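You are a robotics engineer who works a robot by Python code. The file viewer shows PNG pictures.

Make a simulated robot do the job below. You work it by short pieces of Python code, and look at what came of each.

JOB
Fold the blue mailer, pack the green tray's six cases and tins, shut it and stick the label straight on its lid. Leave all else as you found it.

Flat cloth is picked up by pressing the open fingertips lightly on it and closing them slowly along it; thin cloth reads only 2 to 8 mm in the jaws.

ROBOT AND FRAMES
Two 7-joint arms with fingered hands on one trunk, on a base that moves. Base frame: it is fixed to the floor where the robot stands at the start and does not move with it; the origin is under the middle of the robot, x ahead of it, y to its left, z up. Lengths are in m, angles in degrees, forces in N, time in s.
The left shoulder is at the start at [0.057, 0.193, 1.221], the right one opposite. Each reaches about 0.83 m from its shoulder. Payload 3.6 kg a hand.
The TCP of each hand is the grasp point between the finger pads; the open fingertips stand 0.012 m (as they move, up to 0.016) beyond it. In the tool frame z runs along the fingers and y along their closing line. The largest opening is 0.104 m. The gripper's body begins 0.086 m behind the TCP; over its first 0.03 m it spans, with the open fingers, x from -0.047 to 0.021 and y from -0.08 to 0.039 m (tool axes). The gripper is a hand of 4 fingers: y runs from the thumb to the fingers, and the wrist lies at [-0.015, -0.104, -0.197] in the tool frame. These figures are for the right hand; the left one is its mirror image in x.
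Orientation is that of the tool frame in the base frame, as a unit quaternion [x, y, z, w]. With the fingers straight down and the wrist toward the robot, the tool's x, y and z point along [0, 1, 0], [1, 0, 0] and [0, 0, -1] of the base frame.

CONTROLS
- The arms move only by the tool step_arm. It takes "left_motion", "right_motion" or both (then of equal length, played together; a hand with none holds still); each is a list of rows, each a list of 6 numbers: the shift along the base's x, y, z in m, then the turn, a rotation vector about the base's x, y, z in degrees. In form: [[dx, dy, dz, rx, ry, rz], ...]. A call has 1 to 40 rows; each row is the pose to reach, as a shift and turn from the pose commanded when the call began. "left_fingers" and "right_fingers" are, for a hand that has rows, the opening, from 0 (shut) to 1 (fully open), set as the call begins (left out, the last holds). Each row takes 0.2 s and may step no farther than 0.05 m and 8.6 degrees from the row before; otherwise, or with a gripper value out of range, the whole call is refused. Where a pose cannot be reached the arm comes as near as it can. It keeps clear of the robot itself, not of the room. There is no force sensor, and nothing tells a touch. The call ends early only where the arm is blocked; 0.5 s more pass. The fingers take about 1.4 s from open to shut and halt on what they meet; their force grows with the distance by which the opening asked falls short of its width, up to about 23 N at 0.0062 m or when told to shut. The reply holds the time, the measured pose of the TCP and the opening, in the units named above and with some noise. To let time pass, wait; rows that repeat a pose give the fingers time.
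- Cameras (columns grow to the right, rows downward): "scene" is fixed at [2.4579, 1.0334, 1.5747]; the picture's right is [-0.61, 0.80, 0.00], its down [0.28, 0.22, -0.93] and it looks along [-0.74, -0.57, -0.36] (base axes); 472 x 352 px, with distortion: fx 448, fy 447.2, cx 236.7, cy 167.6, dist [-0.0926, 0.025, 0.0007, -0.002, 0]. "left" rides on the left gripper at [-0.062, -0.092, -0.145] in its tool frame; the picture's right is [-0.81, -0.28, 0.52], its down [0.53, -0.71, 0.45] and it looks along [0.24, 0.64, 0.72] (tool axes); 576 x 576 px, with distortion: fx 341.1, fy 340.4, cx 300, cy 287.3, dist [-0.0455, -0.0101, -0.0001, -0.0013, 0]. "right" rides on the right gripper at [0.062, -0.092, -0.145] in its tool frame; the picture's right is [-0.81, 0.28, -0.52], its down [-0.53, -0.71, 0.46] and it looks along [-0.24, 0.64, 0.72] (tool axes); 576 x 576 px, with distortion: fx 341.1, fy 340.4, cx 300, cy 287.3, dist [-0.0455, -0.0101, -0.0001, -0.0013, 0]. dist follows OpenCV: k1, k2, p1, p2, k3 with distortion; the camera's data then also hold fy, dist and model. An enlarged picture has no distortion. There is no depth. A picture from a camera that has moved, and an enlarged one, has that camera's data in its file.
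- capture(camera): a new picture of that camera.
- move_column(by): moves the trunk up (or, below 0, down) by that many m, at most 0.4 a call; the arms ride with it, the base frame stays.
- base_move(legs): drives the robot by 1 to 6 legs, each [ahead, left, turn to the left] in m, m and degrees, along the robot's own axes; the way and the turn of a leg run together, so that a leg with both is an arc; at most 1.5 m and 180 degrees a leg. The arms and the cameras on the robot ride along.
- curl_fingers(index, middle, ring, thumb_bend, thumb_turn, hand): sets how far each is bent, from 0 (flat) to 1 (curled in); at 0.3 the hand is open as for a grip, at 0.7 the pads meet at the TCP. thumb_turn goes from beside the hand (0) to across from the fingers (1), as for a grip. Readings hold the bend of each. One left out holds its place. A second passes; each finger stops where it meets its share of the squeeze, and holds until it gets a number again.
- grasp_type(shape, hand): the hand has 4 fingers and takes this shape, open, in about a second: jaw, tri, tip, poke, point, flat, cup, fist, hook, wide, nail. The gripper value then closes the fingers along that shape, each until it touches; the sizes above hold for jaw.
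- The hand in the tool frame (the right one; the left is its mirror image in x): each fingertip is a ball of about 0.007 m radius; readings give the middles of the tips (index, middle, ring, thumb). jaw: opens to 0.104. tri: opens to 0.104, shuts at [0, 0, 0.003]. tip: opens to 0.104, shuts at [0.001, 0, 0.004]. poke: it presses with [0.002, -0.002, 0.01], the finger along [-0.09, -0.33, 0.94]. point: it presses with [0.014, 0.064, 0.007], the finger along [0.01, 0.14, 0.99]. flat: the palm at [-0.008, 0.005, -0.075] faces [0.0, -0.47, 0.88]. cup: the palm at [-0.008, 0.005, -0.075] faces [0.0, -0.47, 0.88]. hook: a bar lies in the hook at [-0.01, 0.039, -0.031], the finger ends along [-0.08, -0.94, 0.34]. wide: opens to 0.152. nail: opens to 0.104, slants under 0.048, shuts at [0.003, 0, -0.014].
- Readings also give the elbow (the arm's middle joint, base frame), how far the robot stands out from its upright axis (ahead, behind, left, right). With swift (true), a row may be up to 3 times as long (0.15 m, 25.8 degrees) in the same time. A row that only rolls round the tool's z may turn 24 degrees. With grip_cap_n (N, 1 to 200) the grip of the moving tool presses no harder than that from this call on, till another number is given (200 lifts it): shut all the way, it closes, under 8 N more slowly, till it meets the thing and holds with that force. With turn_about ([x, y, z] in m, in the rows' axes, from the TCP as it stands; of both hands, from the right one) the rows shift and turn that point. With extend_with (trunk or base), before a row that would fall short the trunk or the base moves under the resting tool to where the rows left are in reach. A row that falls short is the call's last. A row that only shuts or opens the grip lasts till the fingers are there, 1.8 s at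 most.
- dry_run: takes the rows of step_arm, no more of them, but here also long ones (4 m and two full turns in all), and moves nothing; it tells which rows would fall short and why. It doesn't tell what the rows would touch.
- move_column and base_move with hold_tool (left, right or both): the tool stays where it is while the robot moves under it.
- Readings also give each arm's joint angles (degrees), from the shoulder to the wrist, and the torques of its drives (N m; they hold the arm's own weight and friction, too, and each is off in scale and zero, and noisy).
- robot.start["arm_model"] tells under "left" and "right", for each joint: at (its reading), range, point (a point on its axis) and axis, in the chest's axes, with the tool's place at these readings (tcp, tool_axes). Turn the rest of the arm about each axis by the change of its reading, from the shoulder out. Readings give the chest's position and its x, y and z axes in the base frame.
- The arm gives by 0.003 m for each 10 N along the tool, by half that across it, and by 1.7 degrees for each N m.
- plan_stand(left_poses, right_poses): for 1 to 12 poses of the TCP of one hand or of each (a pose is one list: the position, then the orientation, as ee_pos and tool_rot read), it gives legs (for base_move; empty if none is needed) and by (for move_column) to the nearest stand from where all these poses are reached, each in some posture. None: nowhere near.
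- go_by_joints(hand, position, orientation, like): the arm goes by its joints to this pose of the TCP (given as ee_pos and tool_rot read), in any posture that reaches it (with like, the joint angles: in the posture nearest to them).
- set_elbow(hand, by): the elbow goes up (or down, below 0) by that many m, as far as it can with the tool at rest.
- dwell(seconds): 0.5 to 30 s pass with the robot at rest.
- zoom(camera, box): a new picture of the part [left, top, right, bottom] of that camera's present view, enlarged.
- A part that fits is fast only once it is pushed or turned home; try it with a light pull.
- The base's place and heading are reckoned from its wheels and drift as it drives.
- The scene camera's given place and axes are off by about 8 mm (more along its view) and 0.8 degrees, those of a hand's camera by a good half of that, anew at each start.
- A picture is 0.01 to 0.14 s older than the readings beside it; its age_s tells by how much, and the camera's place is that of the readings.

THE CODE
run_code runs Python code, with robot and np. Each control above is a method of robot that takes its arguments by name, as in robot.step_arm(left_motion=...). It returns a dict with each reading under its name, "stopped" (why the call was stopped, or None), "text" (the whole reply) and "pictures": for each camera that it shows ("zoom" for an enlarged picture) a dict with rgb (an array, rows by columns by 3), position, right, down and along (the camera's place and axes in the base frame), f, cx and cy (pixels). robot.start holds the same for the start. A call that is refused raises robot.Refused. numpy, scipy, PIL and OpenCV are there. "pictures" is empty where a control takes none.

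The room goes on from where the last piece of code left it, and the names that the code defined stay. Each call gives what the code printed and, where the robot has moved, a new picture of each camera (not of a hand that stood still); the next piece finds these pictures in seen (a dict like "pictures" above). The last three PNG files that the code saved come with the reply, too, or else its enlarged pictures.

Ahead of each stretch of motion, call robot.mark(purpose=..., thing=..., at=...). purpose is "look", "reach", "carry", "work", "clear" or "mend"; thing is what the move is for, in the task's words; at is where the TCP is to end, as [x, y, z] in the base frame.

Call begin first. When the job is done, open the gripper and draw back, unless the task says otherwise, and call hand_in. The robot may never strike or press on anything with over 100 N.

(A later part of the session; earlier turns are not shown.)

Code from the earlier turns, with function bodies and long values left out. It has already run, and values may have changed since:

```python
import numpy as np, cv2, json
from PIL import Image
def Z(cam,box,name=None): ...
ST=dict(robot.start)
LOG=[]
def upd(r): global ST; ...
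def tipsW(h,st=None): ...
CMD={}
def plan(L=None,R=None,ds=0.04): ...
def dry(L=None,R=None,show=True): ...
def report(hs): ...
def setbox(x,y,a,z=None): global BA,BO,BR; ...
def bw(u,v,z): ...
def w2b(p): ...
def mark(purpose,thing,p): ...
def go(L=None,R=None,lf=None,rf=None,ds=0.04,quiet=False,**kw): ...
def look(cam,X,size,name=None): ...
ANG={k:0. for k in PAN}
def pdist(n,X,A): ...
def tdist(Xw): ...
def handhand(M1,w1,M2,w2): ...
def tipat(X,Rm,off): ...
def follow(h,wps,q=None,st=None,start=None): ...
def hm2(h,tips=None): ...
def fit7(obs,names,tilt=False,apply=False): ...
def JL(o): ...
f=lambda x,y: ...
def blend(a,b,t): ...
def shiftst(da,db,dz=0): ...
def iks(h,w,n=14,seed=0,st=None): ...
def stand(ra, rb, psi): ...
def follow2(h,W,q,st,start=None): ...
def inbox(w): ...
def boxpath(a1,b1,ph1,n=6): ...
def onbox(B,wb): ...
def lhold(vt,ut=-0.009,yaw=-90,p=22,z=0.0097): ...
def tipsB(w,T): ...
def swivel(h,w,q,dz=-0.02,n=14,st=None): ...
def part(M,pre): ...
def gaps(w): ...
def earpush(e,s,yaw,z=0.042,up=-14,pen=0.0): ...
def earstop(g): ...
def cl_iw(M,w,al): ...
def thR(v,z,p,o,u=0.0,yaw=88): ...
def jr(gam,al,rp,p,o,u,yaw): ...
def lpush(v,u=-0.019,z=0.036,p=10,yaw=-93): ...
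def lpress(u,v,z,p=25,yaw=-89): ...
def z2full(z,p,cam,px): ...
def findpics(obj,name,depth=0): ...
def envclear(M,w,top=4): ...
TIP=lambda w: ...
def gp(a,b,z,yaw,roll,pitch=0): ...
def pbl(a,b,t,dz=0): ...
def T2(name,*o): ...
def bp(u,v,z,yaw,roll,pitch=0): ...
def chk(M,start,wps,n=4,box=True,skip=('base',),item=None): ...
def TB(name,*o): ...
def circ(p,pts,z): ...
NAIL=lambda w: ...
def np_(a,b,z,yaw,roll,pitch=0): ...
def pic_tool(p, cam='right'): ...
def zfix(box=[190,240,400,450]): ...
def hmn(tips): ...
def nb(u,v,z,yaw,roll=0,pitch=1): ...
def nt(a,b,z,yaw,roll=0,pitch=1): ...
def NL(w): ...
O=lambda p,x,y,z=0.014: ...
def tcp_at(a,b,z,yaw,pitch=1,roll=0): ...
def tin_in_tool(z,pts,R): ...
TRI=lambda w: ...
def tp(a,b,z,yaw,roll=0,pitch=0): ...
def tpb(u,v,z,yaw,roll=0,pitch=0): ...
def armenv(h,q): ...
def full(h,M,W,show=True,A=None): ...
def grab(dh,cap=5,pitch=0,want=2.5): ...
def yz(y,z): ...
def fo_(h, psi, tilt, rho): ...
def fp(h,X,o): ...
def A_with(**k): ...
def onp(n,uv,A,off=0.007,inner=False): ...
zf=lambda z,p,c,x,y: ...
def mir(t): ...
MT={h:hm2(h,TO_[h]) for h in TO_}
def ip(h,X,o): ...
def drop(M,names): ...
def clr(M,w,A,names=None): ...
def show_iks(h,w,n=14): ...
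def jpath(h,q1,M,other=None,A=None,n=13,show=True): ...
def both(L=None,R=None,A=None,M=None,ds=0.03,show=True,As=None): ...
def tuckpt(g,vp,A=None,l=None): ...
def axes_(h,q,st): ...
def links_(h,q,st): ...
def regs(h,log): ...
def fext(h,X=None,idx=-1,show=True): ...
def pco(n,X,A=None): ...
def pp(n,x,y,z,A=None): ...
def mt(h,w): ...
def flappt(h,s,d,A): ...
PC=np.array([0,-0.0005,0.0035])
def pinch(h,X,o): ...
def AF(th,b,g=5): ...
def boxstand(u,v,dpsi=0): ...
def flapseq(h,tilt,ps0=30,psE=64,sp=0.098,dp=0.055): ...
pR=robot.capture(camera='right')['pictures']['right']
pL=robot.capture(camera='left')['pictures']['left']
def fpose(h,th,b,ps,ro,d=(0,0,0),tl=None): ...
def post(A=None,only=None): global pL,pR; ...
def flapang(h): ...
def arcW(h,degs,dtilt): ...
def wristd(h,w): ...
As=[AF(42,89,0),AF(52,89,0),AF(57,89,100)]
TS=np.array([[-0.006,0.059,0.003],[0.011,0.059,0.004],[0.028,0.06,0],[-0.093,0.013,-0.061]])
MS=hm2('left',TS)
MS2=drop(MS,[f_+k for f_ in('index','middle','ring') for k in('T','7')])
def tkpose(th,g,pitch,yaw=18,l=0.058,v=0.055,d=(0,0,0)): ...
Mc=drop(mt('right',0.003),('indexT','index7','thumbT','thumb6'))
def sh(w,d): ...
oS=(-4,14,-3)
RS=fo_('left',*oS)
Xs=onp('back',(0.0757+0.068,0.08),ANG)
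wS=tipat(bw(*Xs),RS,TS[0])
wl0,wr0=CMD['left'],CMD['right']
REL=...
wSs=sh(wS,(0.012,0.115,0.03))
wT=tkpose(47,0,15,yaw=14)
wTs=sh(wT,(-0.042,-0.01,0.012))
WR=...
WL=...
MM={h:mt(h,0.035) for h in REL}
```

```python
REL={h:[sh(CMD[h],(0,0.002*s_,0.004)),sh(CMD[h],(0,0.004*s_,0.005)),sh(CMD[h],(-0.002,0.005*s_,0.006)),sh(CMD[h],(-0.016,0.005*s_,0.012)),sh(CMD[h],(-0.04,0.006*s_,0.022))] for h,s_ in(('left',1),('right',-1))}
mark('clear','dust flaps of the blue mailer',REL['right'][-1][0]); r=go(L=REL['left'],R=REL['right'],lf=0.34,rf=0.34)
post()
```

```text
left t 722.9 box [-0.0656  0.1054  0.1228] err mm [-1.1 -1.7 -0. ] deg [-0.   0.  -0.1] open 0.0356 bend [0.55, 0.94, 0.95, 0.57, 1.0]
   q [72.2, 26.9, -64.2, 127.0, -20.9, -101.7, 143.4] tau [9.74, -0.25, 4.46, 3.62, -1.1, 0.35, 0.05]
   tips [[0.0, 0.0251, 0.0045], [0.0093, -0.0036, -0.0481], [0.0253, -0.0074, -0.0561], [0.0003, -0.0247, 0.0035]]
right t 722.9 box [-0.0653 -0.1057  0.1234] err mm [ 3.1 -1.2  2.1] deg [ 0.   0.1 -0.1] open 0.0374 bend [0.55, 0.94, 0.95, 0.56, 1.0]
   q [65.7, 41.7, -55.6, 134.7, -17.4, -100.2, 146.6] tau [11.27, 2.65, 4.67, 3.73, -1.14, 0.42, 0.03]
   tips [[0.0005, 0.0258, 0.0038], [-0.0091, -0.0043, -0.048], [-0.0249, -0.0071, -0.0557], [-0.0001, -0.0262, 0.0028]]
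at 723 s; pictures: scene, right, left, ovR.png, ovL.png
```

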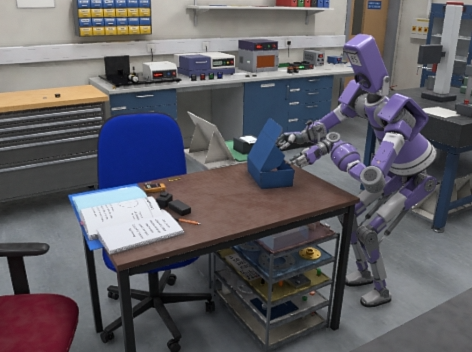

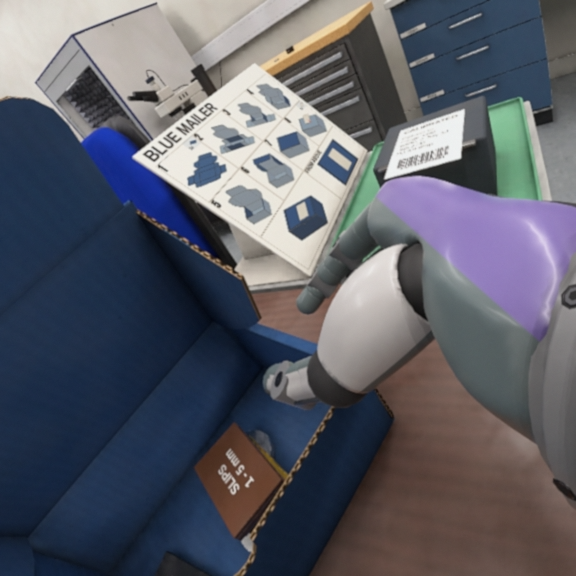

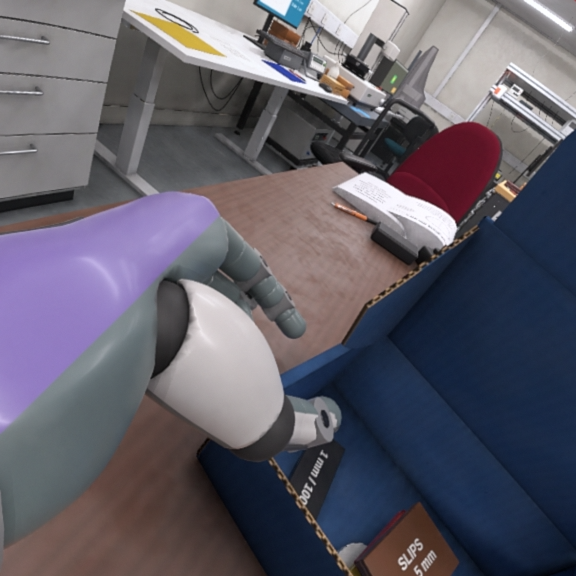

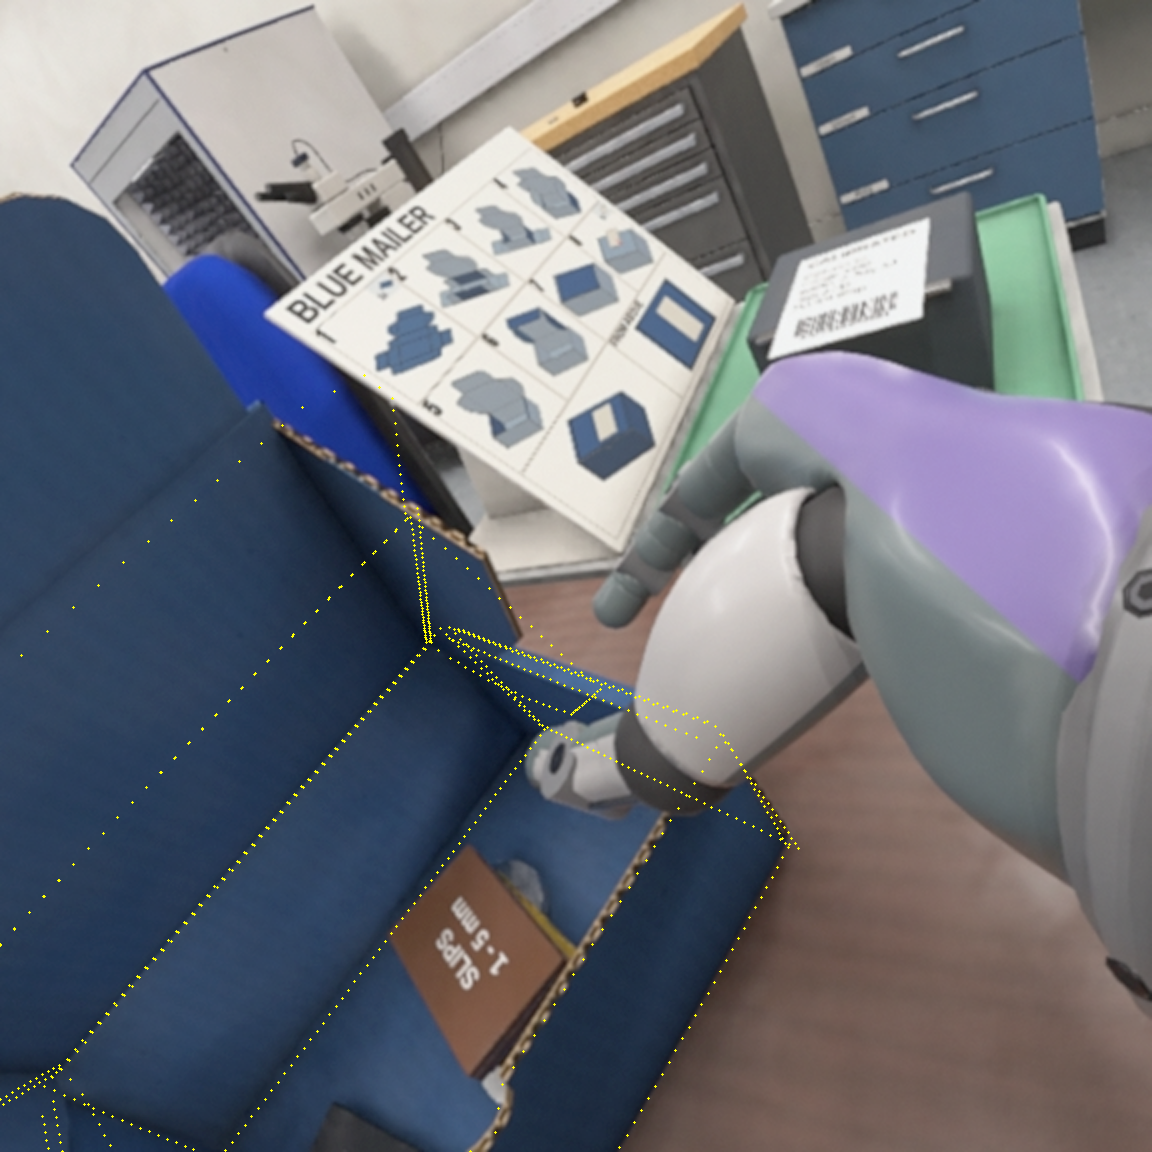

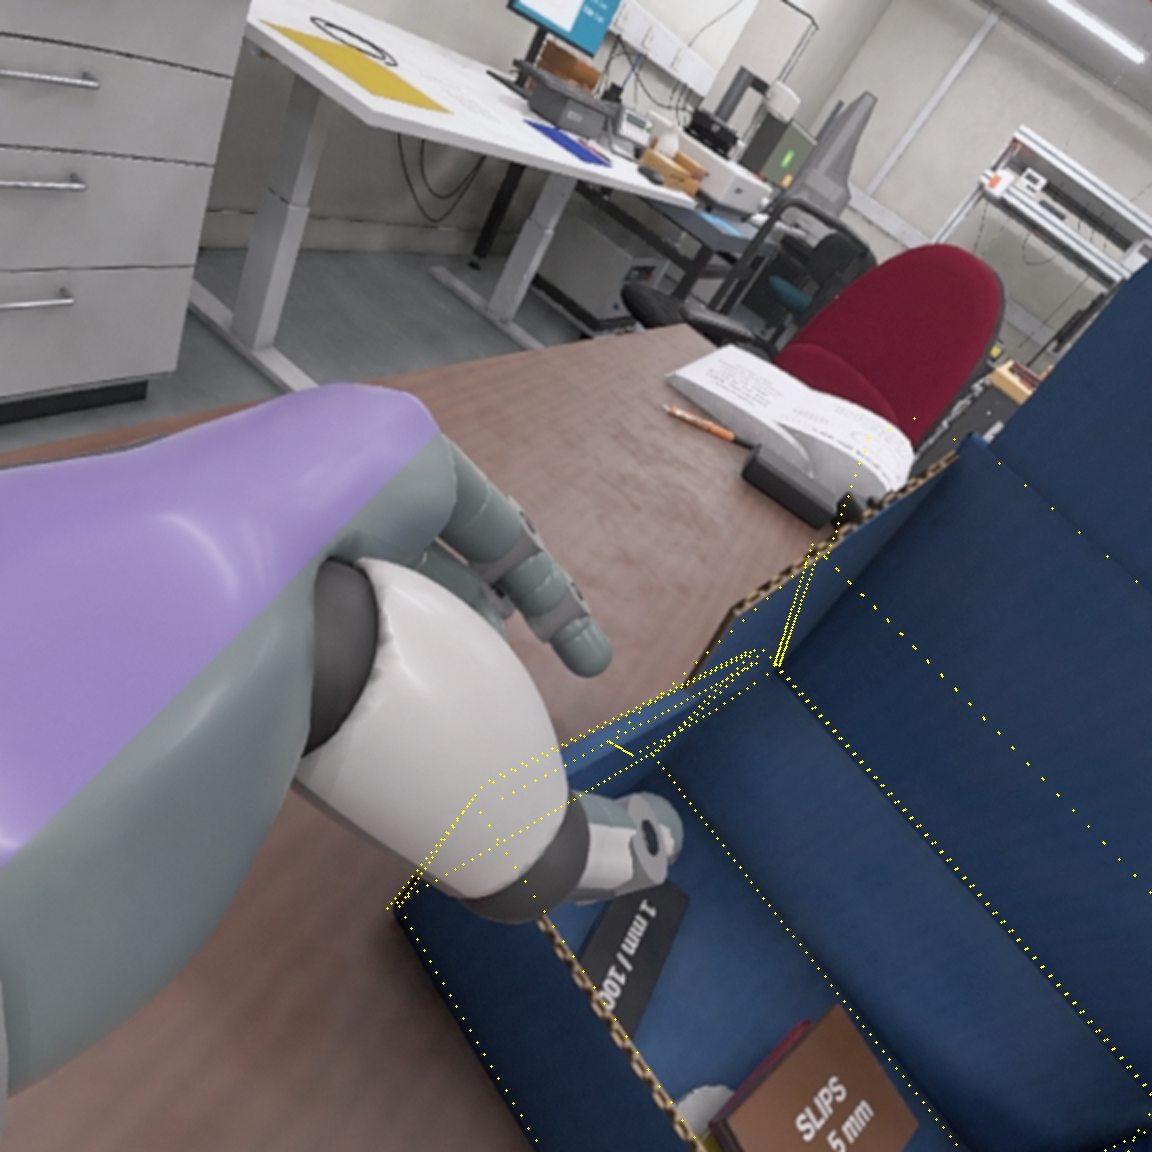

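```python
ANG['lid']=37
obs=[(pR,'right','lid',(0.3065,-0.1075,0.003),f(262,404)),
(pR,'right','dfR',(0.275,-0.1794),f(483,552)),
(pR,'right','dfR',(0.222,-0.1794),f(520,636)),
(pR,'right','lid',(0.157,-0.1075,0.003),f(425,643)),
(pR,'right','lid',(0.157,0.1075,0.003),f(60,1072)),
(pR,'right','base',(0.074,-0.110,0.003),f(528,735)),
(pR,'right','base',(-0.078,-0.1198,0),f(786,838)),
(pL,'left','lid',(0.3065,0.1075,0.003),f(972,438)),
(pL,'left','dfL',(0.275,0.1794),f(732,611)),
(pL,'left','dfL',(0.222,0.1794),f(686,686)),
(pL,'left','lid',(0.157,0.1075,0.003),f(778,670)),
(pL,'left','base',(0.074,0.110,0.003),f(660,768)),
(pL,'left','base',(-0.078,0.1198,0),f(394,910)),
]
x=fit7(obs,['lid','back','dfL','dfR'],apply=True); print(ANG['lid']+ANG['back']-90)
look('scene',bw(0.03,0.1,0.1),62,'sc.png'); Z('right',[190,280,300,390],'zr.png'); Z('left',[300,290,410,400],'zl.png')
```

```text
{'lid': 34.6, 'back': 83.6, 'dfL': 85.8, 'dfR': 86.5} pose [ 5.1 -2.   1.6] res [4, 1, 1, 0, 0, 0, 0, -1, 0, 0, 0, -2, 2, -6, -1, -2, 2, -2, 0, 0, -2, -3, 2, -3, -1, 0]
table [0.2354 0.2391 0.    ] -15.3
28.252333547406806
at 723 s; pictures: sc.png, zr.png, zl.png
```

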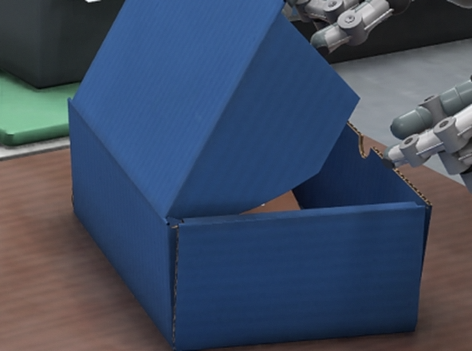

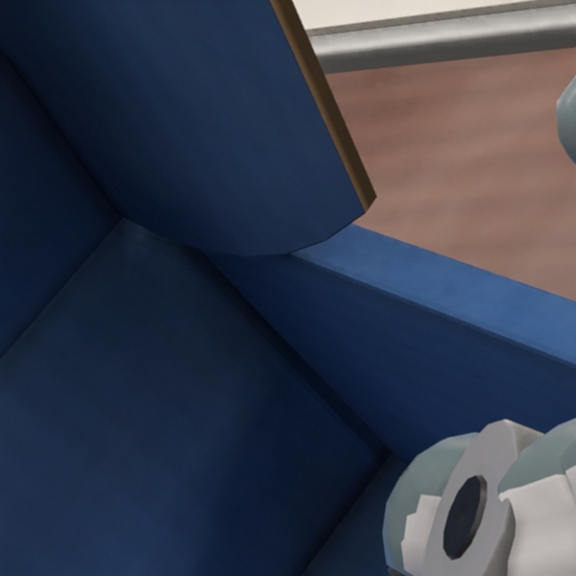

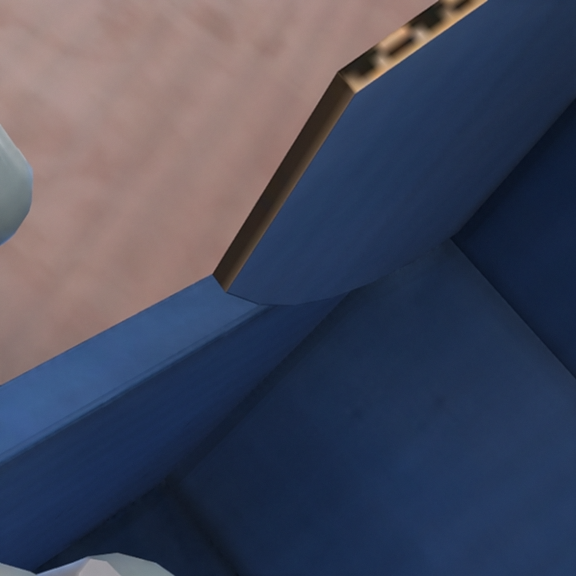

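```python
TH1=ANG['lid']+ANG['back']-90
def tkpose(th,g,pitch,yaw=14,l=0.059,v=0.055,d=(0,0,0)):
    A=AF(th,88,g); X=pp('tuck',0.3065+l,v,0.0015,A)+np.array(d); return tipat(bw(*X),fo_('right',90-yaw,pitch,90),PC)
RS=fo_('left',*oS); Xs=onp('back',(0.0757+0.068,0.08),ANG); wS=tipat(bw(*Xs),RS,TS[0]); wSs=sh(wS,(0.014,0.115,0.03))
wl0,wr0=CMD['left'],CMD['right']
wT=tkpose(TH1,1,38); wTs=sh(wT,(-0.027,-0.005,0.033)); print(np.round(w2b(wT[0]),3))
WR=[(bw(-0.10,-0.09,0.15),blend(wr0[1],wT[1],0.35)),(bw(-0.105,-0.04,0.21),blend(wr0[1],wT[1],0.75)),(bw(-0.08,0.015,0.275),blend(wr0[1],wT[1],0.97)),wTs]
WL=[(bw(-0.07,0.17,0.135),blend(wl0[1],RS,0.35)),(bw(-0.02,0.215,0.115),blend(wl0[1],RS,0.7)),(bw(0.02,0.215,0.10),blend(wl0[1],RS,0.9)),wSs]
MM={'left':mt('left',0.035),'right':mt('right',0.04)}
both(WL,WR,M=MM,ds=0.035); t=dry(L=WL,R=WR)
print([clr(mt('right',0.04),pbl(wTs,wT,t_),ANG) for t_ in (0,.33,.66,1)])
```

```text
[-0.017  0.054  0.268]
0 [('l', (32.1, 'dfL', 'indexT'), None, 72, 176, 107, 0.0), ('r', (33.6, 'front', 'thumbT'), None, 149, 186, 111, 0.0)] (87, 'wrist', 'wrist')
1 [('l', (34.6, 'stL', 'thumbT'), None, 89, 180, 108, 0.0), ('r', (32.6, 'dfR', 'indexT'), None, 152, 193, 119, 0.0)] (118, 'wrist', 'wrist')
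2 [('l', (38.0, 'stL', 'thumbT'), None, 105, 186, 109, 0.0), ('r', (33.4, 'dfR', 'indexT'), None, 154, 199, 122, 0.0)] (141, 'cam', 'cam')
3 [('l', (43.2, 'stL', 'thumbT'), None, 120, 193, 111, 0.0), ('r', (36.2, 'dfR', 'indexT'), None, 158, 205, 126, 0.0)] (162, 'cam', 'cam')
4 [('l', (50.4, 'owL', 'thumbT'), None, 133, 202, 112, 0.0), ('r', (40.8, 'dfR', 'indexT'), None, 162, 211, 129, 0.0)] (185, 'cam', 'cam')
5 [('l', (55.0, 'owL', 'thumbT'), None, 138, 206, 111, 0.0), ('r', (47.3, 'dfR', 'indexT'), None, 165, 212, 139, 4.1)] (201, 'cam', 'cam')
6 [('l', (58.5, 'owL', 'thumbT'), None, 135, 208, 106, 0.0), ('r', (58.7, 'dfR', 'indexT'), None, 169, 212, 149, 8.6)] (209, 'thumb6', 'thumb6')
7 [('l', (63.5, 'owL', 'thumbT'), None, 128, 211, 102, 0.0), ('r', (72.7, 'dfR', 'indexT'), None, 173, 213, 158, 13.0)] (217, 'thumb6', 'thumb6')
8 [('l', (69.7, 'owL', 'thumbT'), None, 122, 216, 97, 0.0), ('r', (66.8, 'tuck', 'index5'), None, 180, 214, 168, 17.3)] (225, 'thumb6', 'thumbT')
9 [('l', (76.8, 'owL', 'thumbT'), None, 115, 223, 93, 0.0), ('r', (61.3, 'tuck', 'index6'), None, 188, 217, 179, 21.2)] (235, 'thumb6', 'thumbT')
10 [('l', (83.9, 'owL', 'thumbT'), None, 108, 230, 88, 0.0), ('r', (46.7, 'tuck', 'index6'), None, 211, 218, 200, 16.7)] (237, 'thumbT', 'thumbT')
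11 [('l', (84.1, 'owL', 'thumbT'), None, 99, 232, 82, 0.0), ('r', (35.7, 'tuck', 'index7'), None, 235, 218, 221, 8.9)] (239, 'thumb6', 'thumbT')
12 [('l', (84.8, 'owL', 'thumbT'), None, 90, 236, 76, 0.0), ('r', (31.7, 'tuck', 'indexT'), None, 259, 218, 242, 0.0)] (244, 'thumb6', 'thumbT')
13 [('l', (82.6, 'owL', 'indexT'), None, 81, 239, 71, 0.0), ('r', (25.5, 'tuck', 'indexT'), None, 269, 202, 255, 0.0)] (241, 'thumb6', 'thumbT')
14 [('l', (71.2, 'owL', 'indexT'), None, 74, 238, 67, 0.0), ('r', (27.1, 'tuck', 'thumbT'), None, 280, 187, 268, 0.0)] (237, 'thumb6', 'thumbT')
{'left': [108, 45, -100, 60, 10, 40, 150], 'right': [162, 28, -127, 132, 9, -77, 124]}
right hand would fall short: row 2, 3 (row 2: joint 4 at its end (1 is at the shoulder); short by 0.04 m and 18.0 degrees; another posture of the arm reaches the last pose; with extend_with the robot looks for a place from which the rows are in reach)
[(27.1, 'tuck', 'thumbT'), (21.1, 'tuck', 'indexT'), (15.1, 'tuck', 'indexT'), (6.7, 'tuck', 'middle6')]
at 723 s; pictures: scene
```

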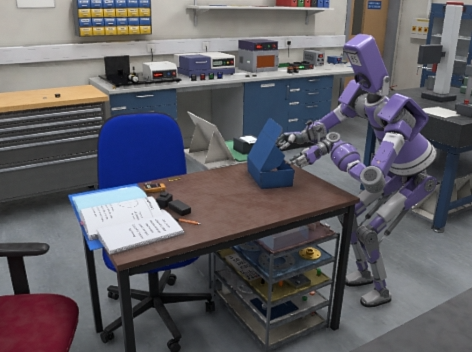

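```python
Rm1=fo_('right',72,14,90)
wT=tkpose(TH1,1,36); wTs=sh(wT,(-0.025,-0.005,0.03))
WR=[(bw(-0.088,-0.085,0.148),blend(wr0[1],Rm1,0.4)),(bw(-0.088,-0.035,0.205),blend(wr0[1],Rm1,0.85)),(bw(-0.075,0.015,0.27),blend(Rm1,wT[1],0.45)),wTs]
both(WL,WR,M=MM,ds=0.035); t=dry(L=WL,R=WR)
```

```text
0 [('l', (31.8, 'dfL', 'indexT'), None, 71, 176, 107, 0.0), ('r', (31.5, 'dfR', 'indexT'), None, 141, 182, 110, 0.0)] (82, 'wrist', 'wrist')
1 [('l', (34.4, 'stL', 'thumbT'), None, 87, 179, 108, 0.0), ('r', (28.3, 'dfR', 'indexT'), None, 135, 184, 117, 0.0)] (109, 'wrist', 'wrist')
2 [('l', (37.3, 'stL', 'thumbT'), None, 103, 184, 109, 0.0), ('r', (27.1, 'dfR', 'indexT'), None, 128, 186, 119, 0.0)] (130, 'cam', 'cam')
3 [('l', (41.7, 'stL', 'thumbT'), None, 117, 191, 111, 0.0), ('r', (28.6, 'dfR', 'indexT'), None, 123, 187, 120, 0.0)] (149, 'wrist', 'cam')
4 [('l', (48.0, 'owL', 'thumbT'), None, 130, 199, 112, 0.0), ('r', (32.8, 'dfR', 'indexT'), None, 118, 188, 118, 0.0)] (171, 'wrist', 'cam')
5 [('l', (54.4, 'owL', 'thumbT'), None, 138, 206, 112, 0.0), ('r', (40.5, 'dfR', 'indexT'), None, 116, 187, 121, 0.0)] (190, 'wrist', 'cam')
6 [('l', (56.7, 'owL', 'thumbT'), None, 137, 207, 108, 0.0), ('r', (51.6, 'dfR', 'indexT'), None, 115, 186, 120, 0.0)] (199, 'thumb6', 'thumb6')
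7 [('l', (60.8, 'owL', 'thumbT'), None, 132, 209, 104, 0.0), ('r', (63.6, 'front', 'thumb6'), None, 114, 185, 119, 0.0)] (205, 'thumb6', 'thumb6')
8 [('l', (66.1, 'owL', 'thumbT'), None, 126, 213, 100, 0.0), ('r', (67.5, 'tuck', 'index7'), None, 114, 183, 119, 0.0)] (212, 'thumbT', 'thumb6')
9 [('l', (72.3, 'owL', 'thumbT'), None, 119, 218, 96, 0.0), ('r', (63.2, 'tuck', 'index7'), None, 115, 180, 120, 0.0)] (220, 'thumbT', 'thumb6')
10 [('l', (79.2, 'owL', 'thumbT'), None, 113, 225, 92, 0.0), ('r', (59.3, 'tuck', 'index7'), None, 117, 178, 122, 0.0)] (227, 'thumbT', 'thumbT')
11 [('l', (83.9, 'owL', 'thumbT'), None, 106, 231, 87, 0.0), ('r', (44.8, 'tuck', 'index7'), None, 143, 186, 148, 0.0)] (229, 'thumbT', 'thumbT')
12 [('l', (84.2, 'owL', 'thumbT'), None, 97, 233, 81, 0.0), ('r', (35.1, 'tuck', 'indexT'), None, 171, 198, 176, 0.0)] (231, 'thumbT', 'thumbT')
13 [('l', (84.9, 'owL', 'thumbT'), None, 89, 237, 75, 0.0), ('r', (31.8, 'tuck', 'indexT'), None, 200, 211, 206, 0.0)] (237, 'thumbT', 'thumbT')
14 [('l', (81.9, 'owL', 'indexT'), None, 81, 239, 71, 0.0), ('r', (24.0, 'tuck', 'indexT'), None, 208, 196, 239, 0.0)] (236, 'thumbT', 'thumbT')
15 [('l', (71.2, 'owL', 'indexT'), None, 74, 238, 67, 0.0), ('r', (24.9, 'tuck', 'thumbT'), None, 209, 181, 264, 0.0)] (233, 'thumb6', 'thumbT')
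{'left': [108, 45, -101, 60, 11, 40, 150], 'right': [108, 36, -74, 132, -4, -80, 76]}
every row is in reach
at 723 s; pictures: scene
```

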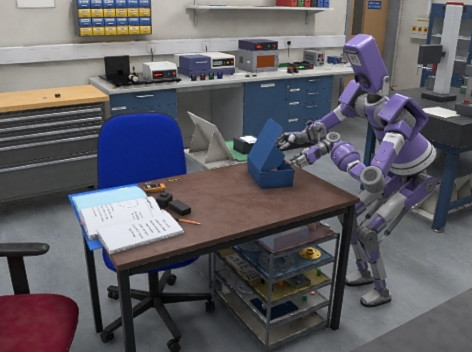

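```python
P_=plan(WL,WR,0.035); print(min(clr(MT['left'],p,ANG)[0] for p in P_['left'][1:]))
mark('reach','tuck flap of the blue mailer',wTs[0]); r=go(L=WL,R=WR,ds=0.035,lf=1.0,rf=0.38)
mark('reach','back wall of the blue mailer',wS[0])
r=upd(robot.curl_fingers(index=0.3,middle=0.3,ring=0.3,thumb_bend=0.4,thumb_turn=0.0,hand='left')); report(['left'])
post()
```

```text
39.6
left t 727.3 box [0.0481 0.2021 0.0932] err mm [ 1.2 -0.7 -2.8] deg [ 0.   0.1 -0.2] open 0.1001 bend [0.33, 0.93, 0.95, 0.33, 0.97]
   q [113.7, 43.0, -113.0, 59.7, 24.2, 41.6, 142.9] tau [14.1, 2.02, 6.14, -1.51, 0.51, 0.45, -0.03]
   tips [[0.0002, 0.0536, 0.0036], [0.0084, -0.0046, -0.0474], [0.0253, -0.0074, -0.0561], [0.0001, -0.0598, 0.0022]]
right t 727.3 box [-0.0407  0.0504  0.3003] err mm [1.6 1.  2.4] deg [-0.2  0.  -0.3] open 0.0394 bend [0.54, 0.93, 0.95, 0.54, 1.0]
   q [107.9, 35.5, -72.5, 131.3, -3.5, -80.2, 75.3] tau [14.2, 0.59, 6.61, 1.14, -1.17, 0.38, 0.08]
   tips [[-0.0007, 0.027, 0.0038], [-0.0091, -0.0043, -0.048], [-0.0249, -0.0071, -0.0557], [0.0, -0.0281, 0.0036]]
left t 728.6 box [0.048  0.202  0.0932] err mm [ 1.1 -0.7 -2.8] deg [ 0.   0.1 -0.2] open 0.0955 bend [0.3, 0.77, 0.81, 0.36, 0.92]
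   q [113.7, 43.0, -113.0, 59.7, 24.2, 41.6, 142.9] tau [14.77, 1.21, 6.09, -1.32, 0.48, 0.45, -0.02]
   tips [[-0.0059, 0.0587, 0.0034], [0.0106, 0.0091, -0.0208], [0.0273, 0.0023, -0.0315], [-0.0283, -0.049, -0.0006]]
at 729 s; pictures: scene, right, left, ovR.png, ovL.png
```

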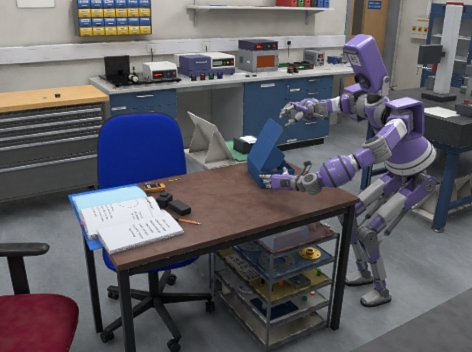

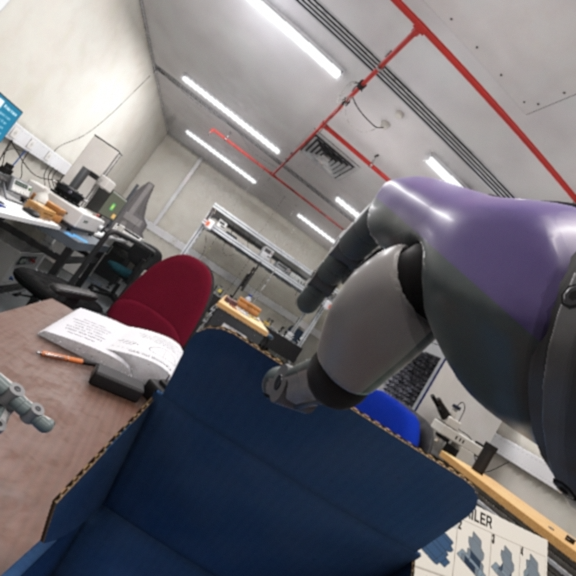

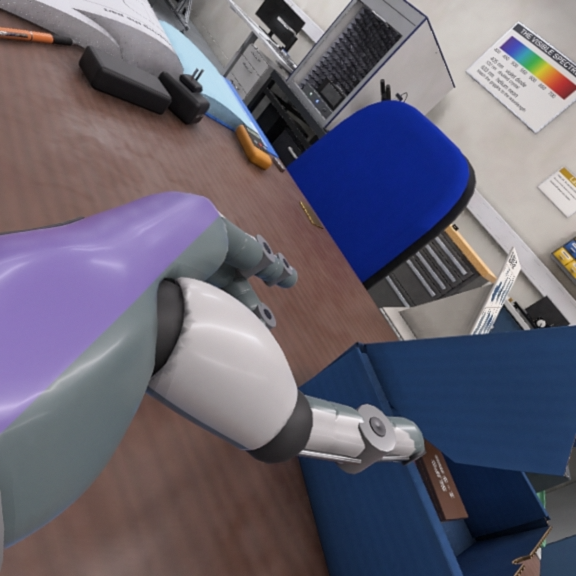

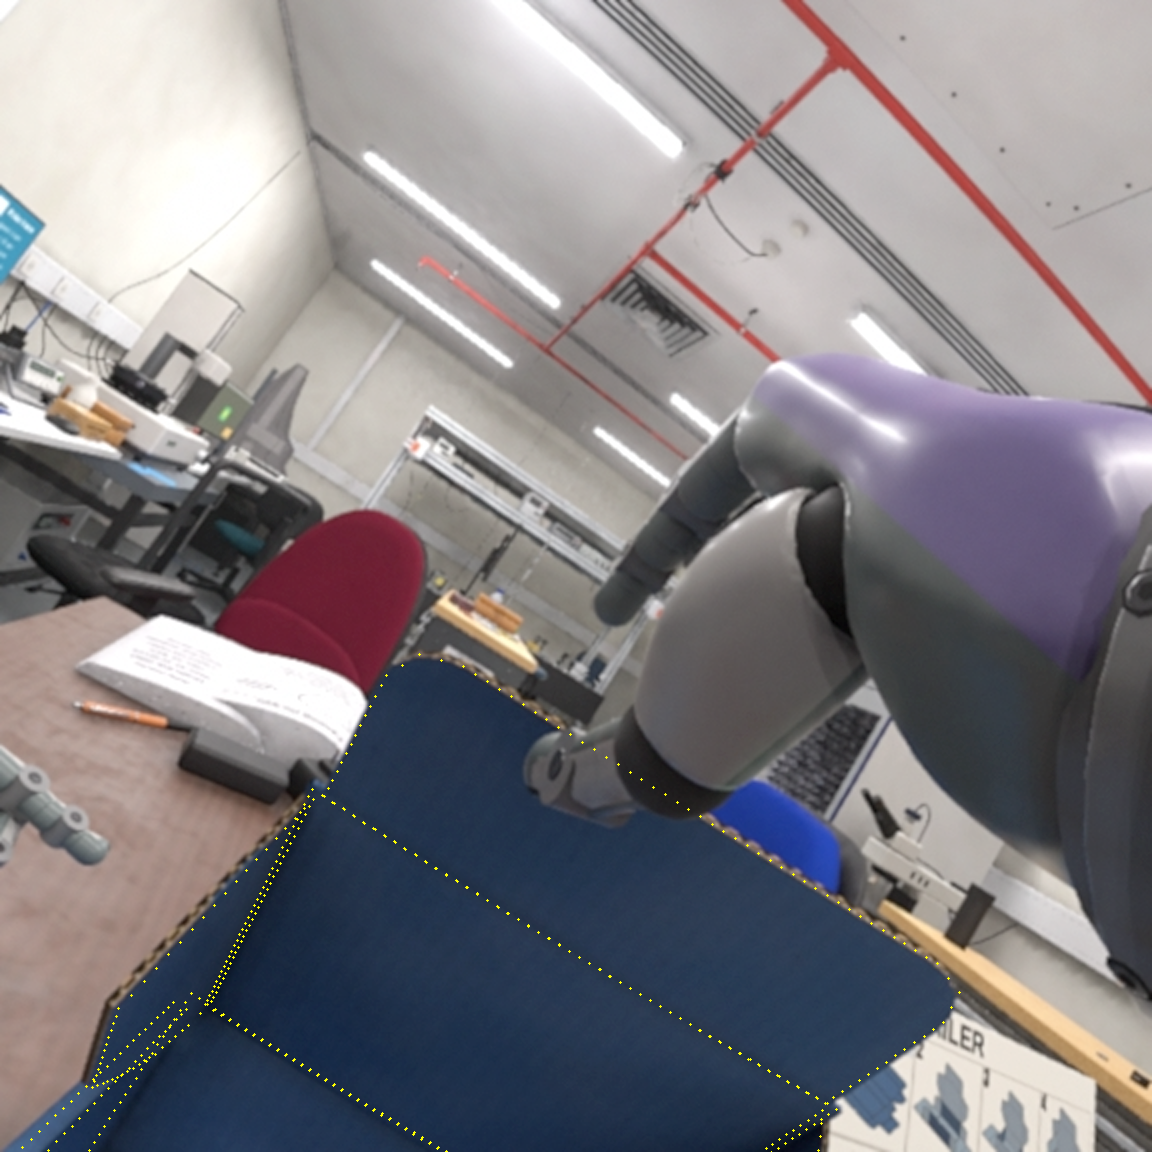

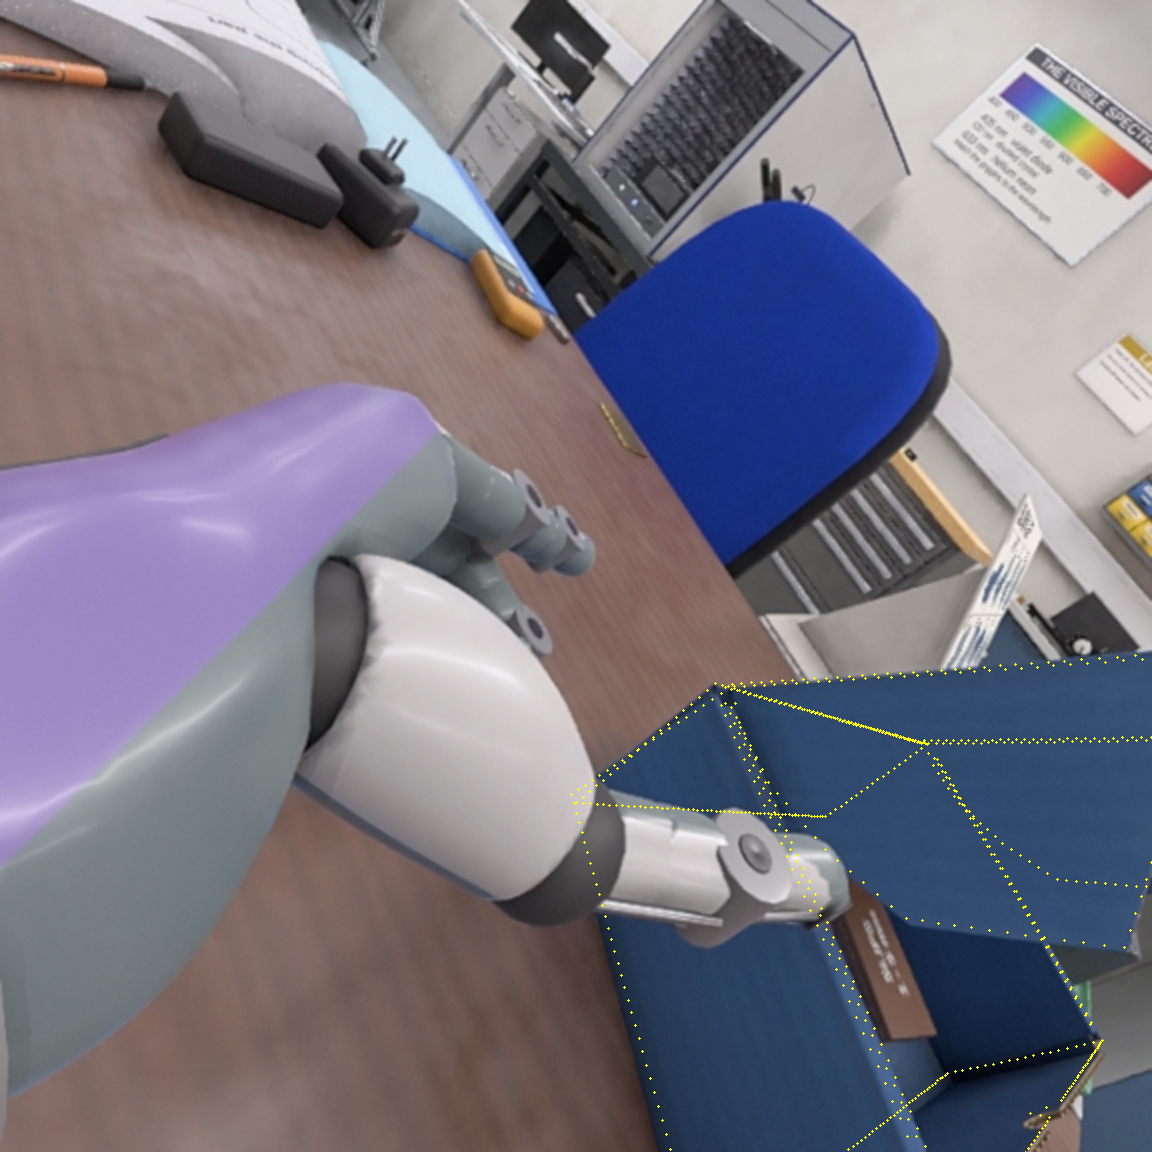

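```python
p_=robot.capture(camera='left')['pictures']['left']; Image.fromarray(p_['rgb']).save('l.png'); look('scene',bw(0.0,0.2,0.1),80,'sc.png')
for l in LOG:
    if 130<l['time']<147 or 460<l['time']<472: print(l['time'],l['left_bend'],l['right_bend'])
```

```text
131.4 [0.3, 0.3, 0.3, 0.33, 0.97] [0.7, 0.71, 0.71, 0.69, 1.0]
135.1 [0.3, 0.3, 0.3, 0.33, 0.97] [0.69, 0.71, 0.72, 0.69, 1.0]
136.8 [0.3, 0.3, 0.3, 0.33, 0.97] [0.54, 0.54, 0.54, 0.54, 1.0]
139.0 [0.3, 0.3, 0.3, 0.33, 0.97] [0.54, 0.54, 0.54, 0.54, 1.0]
139.9 [0.02, 0.03, 0.03, 0.32, 0.14] [0.54, 0.54, 0.54, 0.54, 1.0]
141.2 [0.01, 0.0, 0.0, 0.7, 0.01] [0.57, 0.57, 0.57, 0.32, 0.75]
142.5 [0.01, 0.0, 0.0, 0.7, 0.01] [0.57, 0.57, 0.57, 0.72, 0.56]
145.7 [0.01, 0.0, 0.0, 0.7, 0.01] [0.57, 0.58, 0.57, 0.74, 0.07]
460.8 [0.0, 0.0, 0.31, 0.15, 1.0] [0.0, 0.0, 0.0, 0.7, 0.0]
464.3 [0.0, 0.0, 0.31, 0.15, 1.0] [0.0, 0.0, 0.0, 0.7, 0.0]
466.6 [0.0, 0.0, 0.31, 0.15, 1.0] [0.0, 0.0, 0.0, 0.7, 0.0]
467.7 [0.0, 0.0, 0.31, 0.15, 1.0] [0.0, 0.0, 0.0, 0.7, 0.0]
469.0 [0.0, 0.0, 0.64, 0.1, 1.0] [0.0, 0.0, 0.0, 0.7, 0.0]
470.5 [0.0, 0.0, 0.7, 0.09, 1.0] [0.0, 0.29, 0.35, 0.34, 0.09]
at 729 s; pictures: l.png, sc.png
```

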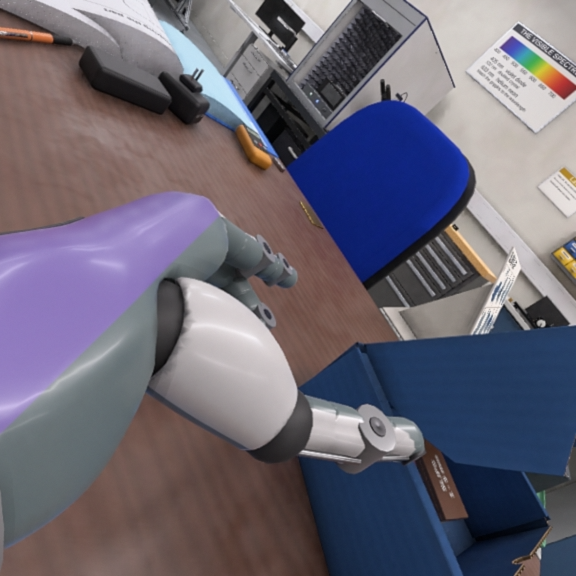

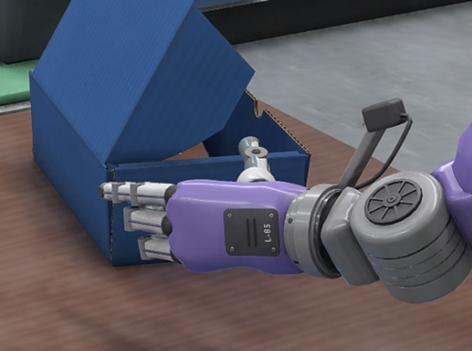

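```python
mark('reach','tuck flap of the blue mailer',wT[0])
r=go(R=[(wT[0],wT[1],0.016)],quiet=True)
r=go(R=[wT],rf=0.0); report(['left'])
print(np.round(pco('tuck',w2b(tipsW('right'))[[0,3]])-[0.3065,0,0],4)); fext('right',np.array(ST['right_ee_pos']))
post()
```

```text
right t 732.8 box [-0.0172  0.0542  0.2684] err mm [ 0.1 -0.2  0.5] deg [-0.1  0.3 -0.3] open 0.001 bend [0.71, 0.97, 0.99, 0.67, 1.0]
   q [104.9, 35.1, -74.4, 126.0, -8.1, -74.9, 77.2] tau [16.27, -0.41, 7.62, 1.74, -1.3, 0.42, -0.01]
   tips [[0.002, 0.0027, 0.0026], [-0.0098, -0.0045, -0.053], [-0.0255, -0.007, -0.0609], [0.0007, -0.0099, 0.0018]]
left t 732.8 box [0.047  0.2006 0.0929] err mm [ 0.1 -2.1 -3.1] deg [ 0.   0.1 -0.2] open 0.1291 bend [0.3, 0.3, 0.3, 0.35, 0.19]
   q [113.0, 43.5, -111.2, 60.2, 22.1, 41.1, 144.0] tau [14.76, 1.73, 6.13, -1.03, 0.49, 0.41, -0.07]
   tips [[-0.0059, 0.0587, 0.0034], [0.0119, 0.0591, 0.0038], [0.028, 0.0605, -0.0006], [-0.1027, -0.0224, -0.0668]]
[[ 0.0618  0.057  -0.0009]
 [ 0.057   0.0538  0.0104]]
right F (box axes) [-0.2  0.5  1.5] +- [0.8 0.4 0.2] misfit [-2.   1.4 -0.3  0.2 -0.8 -0.4  2.8]
at 733 s; pictures: scene, right, left, ovR.png, ovL.png
```

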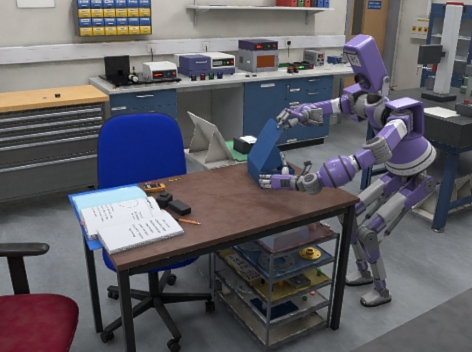

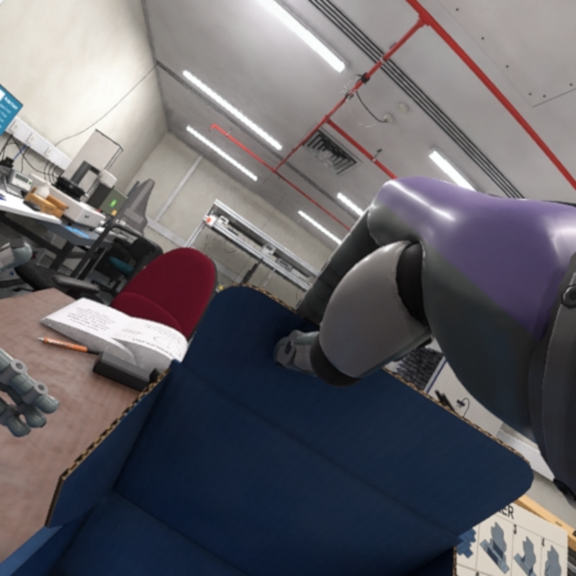

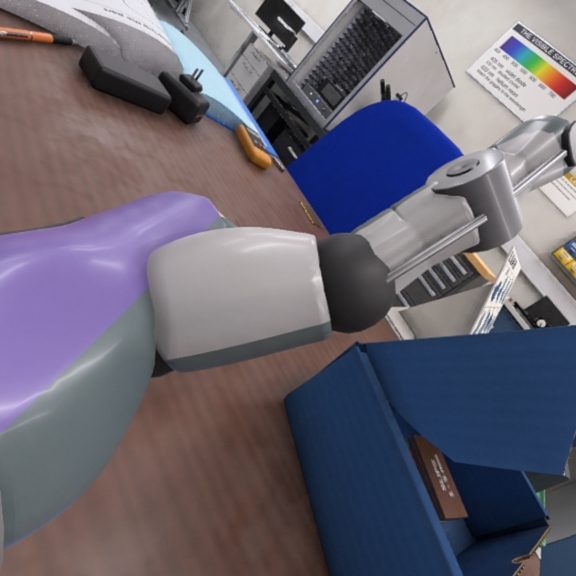

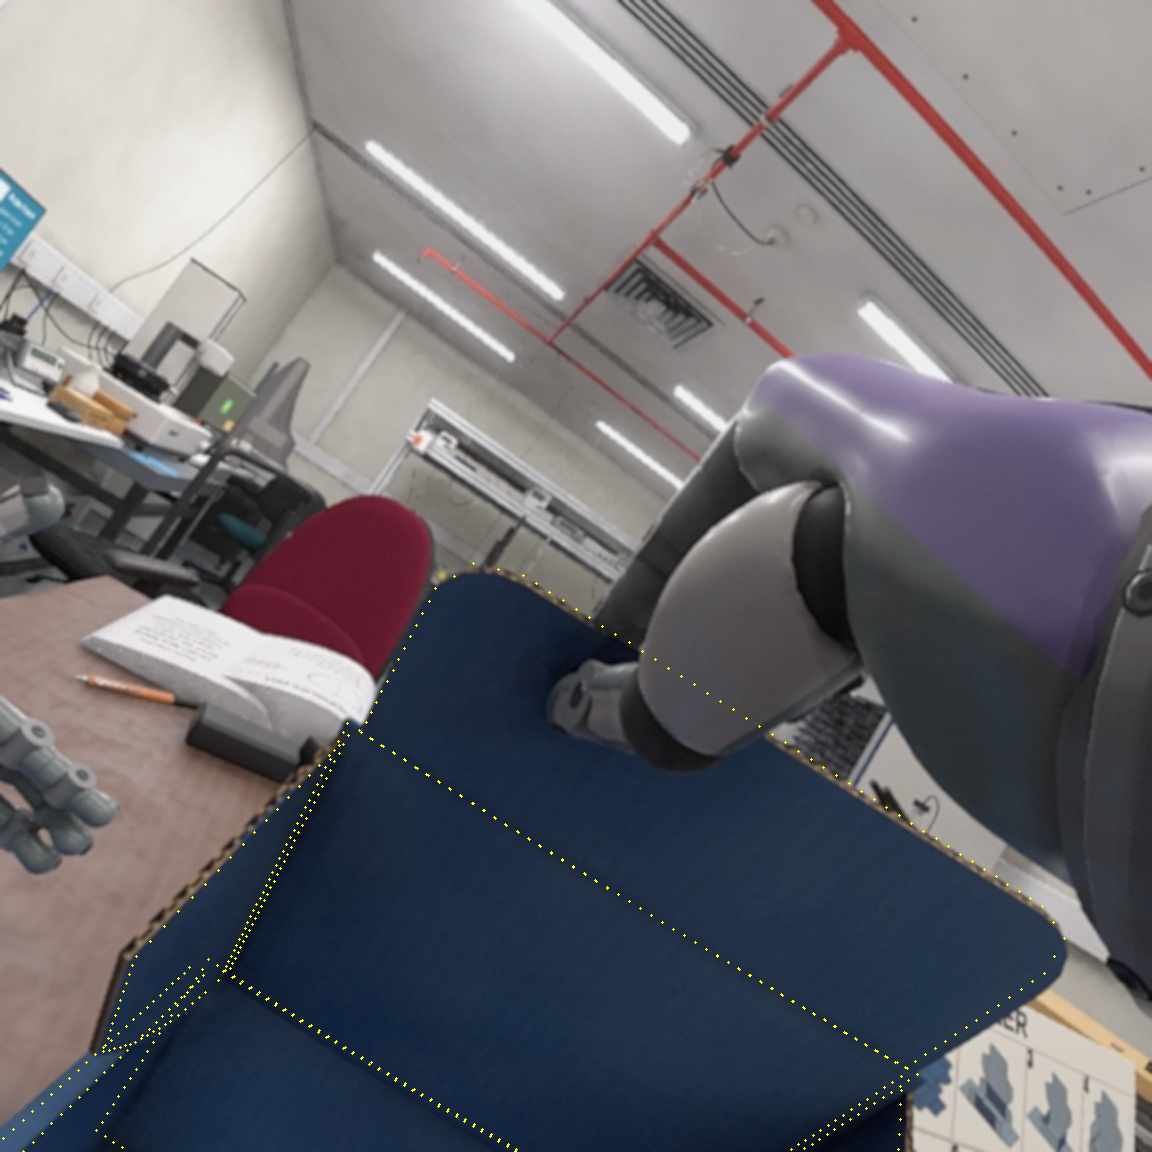

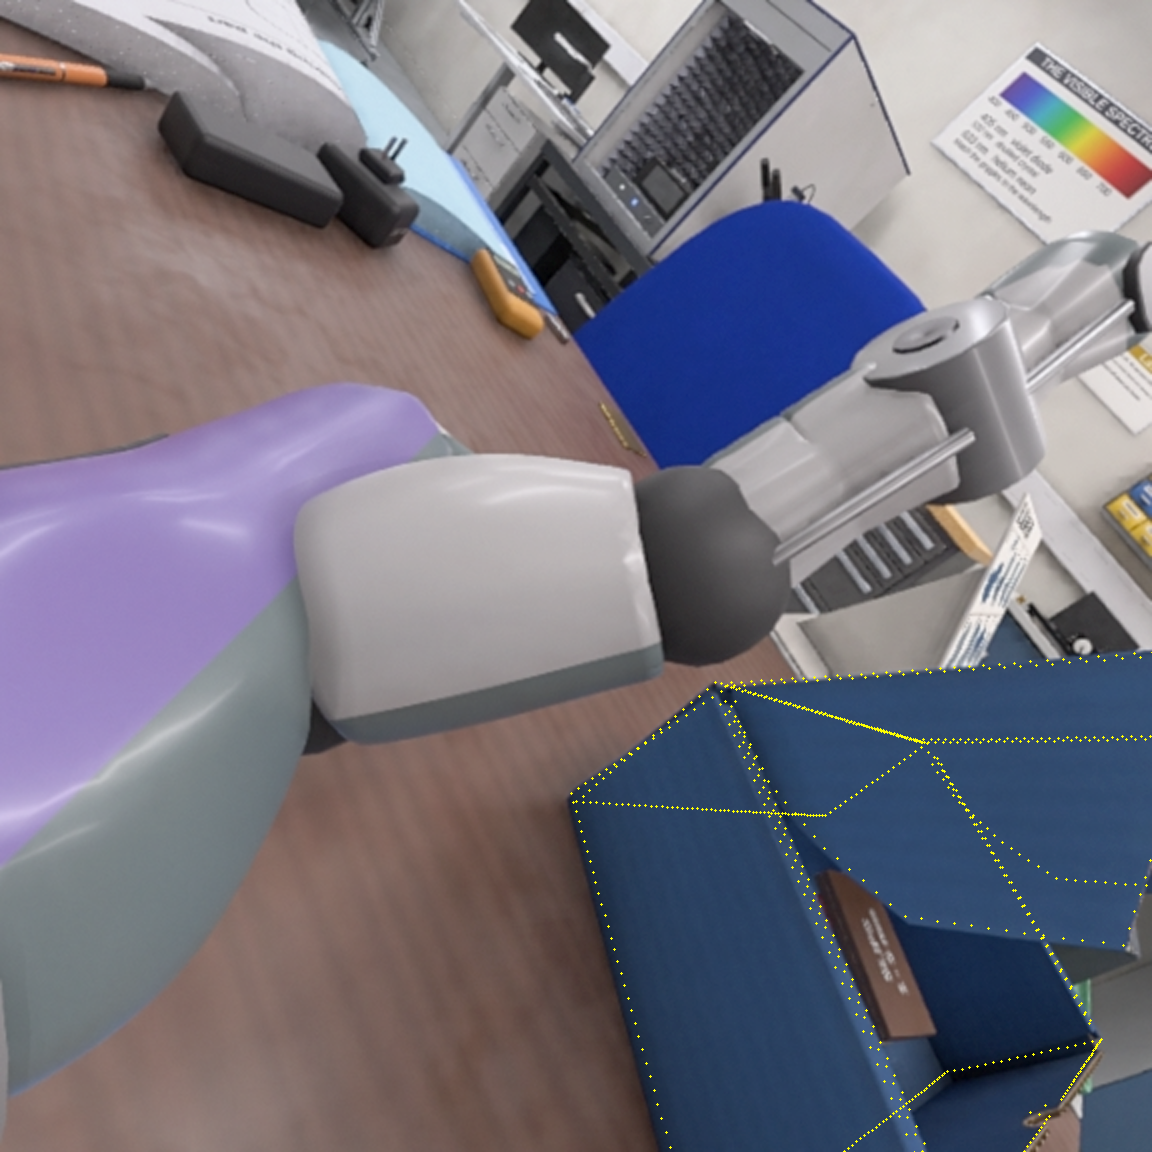

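```python
Mn=hm2('left'); Mn2=drop(Mn,[f_+k for f_ in('index','middle','ring') for k in('T','7')])
WL=[sh(wS,(0.014,0.045,0.008)),sh(wS,(0.008,0.005,0.002)),sh(wS,(0.0,0,0.002))]
for M_ in (Mn2,MS2): print([clr(M_,w,ANG) for w in WL],[clr(M_,WL[-1],AF(th,88,g)) for th,g in((40,60),(57,100))])
print([int((tdist(Mn[1]@w[1].T+w[0])-Mn[2]).min()*1000) for w in WL],handhand(Mn,WL[-1],hm2('right'),CMD['right']))
t=dry(L=WL)
if t.startswith('every') and min(clr(Mn2,w,ANG)[0] for w in WL)>0:
    mark('reach','back wall of the blue mailer',WL[-1][0]); r=go(L=WL,ds=0.03)
    print(np.round(pco('back',w2b(tipsW('left')))-[0.0757,0,0],4)); fext('left'); post()
```

```text
[(30.8, 'back', 'index6'), (11.5, 'back', 'index5'), (2.9, 'back', 'index4')] [(2.9, 'back', 'index4'), (2.9, 'back', 'index4')]
[(31.3, 'back', 'index6'), (11.9, 'back', 'index5'), (3.4, 'back', 'index4')] [(3.4, 'back', 'index4'), (3.4, 'back', 'index4')]
[36, 30, 30] (99, 'thumbT', 'thumbT')
every row is in reach
left t 734.5 box [0.0342 0.0865 0.0692] err mm [ 1.3 -1.3  1.2] deg [0.  0.1 0. ] open 0.1332 bend [0.29, 0.3, 0.3, 0.35, 0.11]
   q [106.6, 37.1, -102.8, 70.3, 25.6, 23.5, 135.0] tau [14.47, -0.41, 6.06, 2.24, -0.16, 1.53, -0.12]
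   tips [[-0.0053, 0.0599, 0.002], [0.0119, 0.0591, 0.0038], [0.028, 0.0605, -0.0006], [-0.1054, -0.0163, -0.0783]]
[[ 0.0708  0.0798 -0.0089]
 [ 0.0537  0.0823 -0.0093]
 [ 0.0393  0.0904 -0.012 ]
 [ 0.183   0.1373  0.0709]]
left F (box axes) [-3.5 -2.5  0.6] +- [0.5 0.5 0.2] misfit [-1.3 -0.5 -0.1 -0.7  1.6  0.3 -1.6]
at 734 s; pictures: scene, left, ovR.png, ovL.png
```

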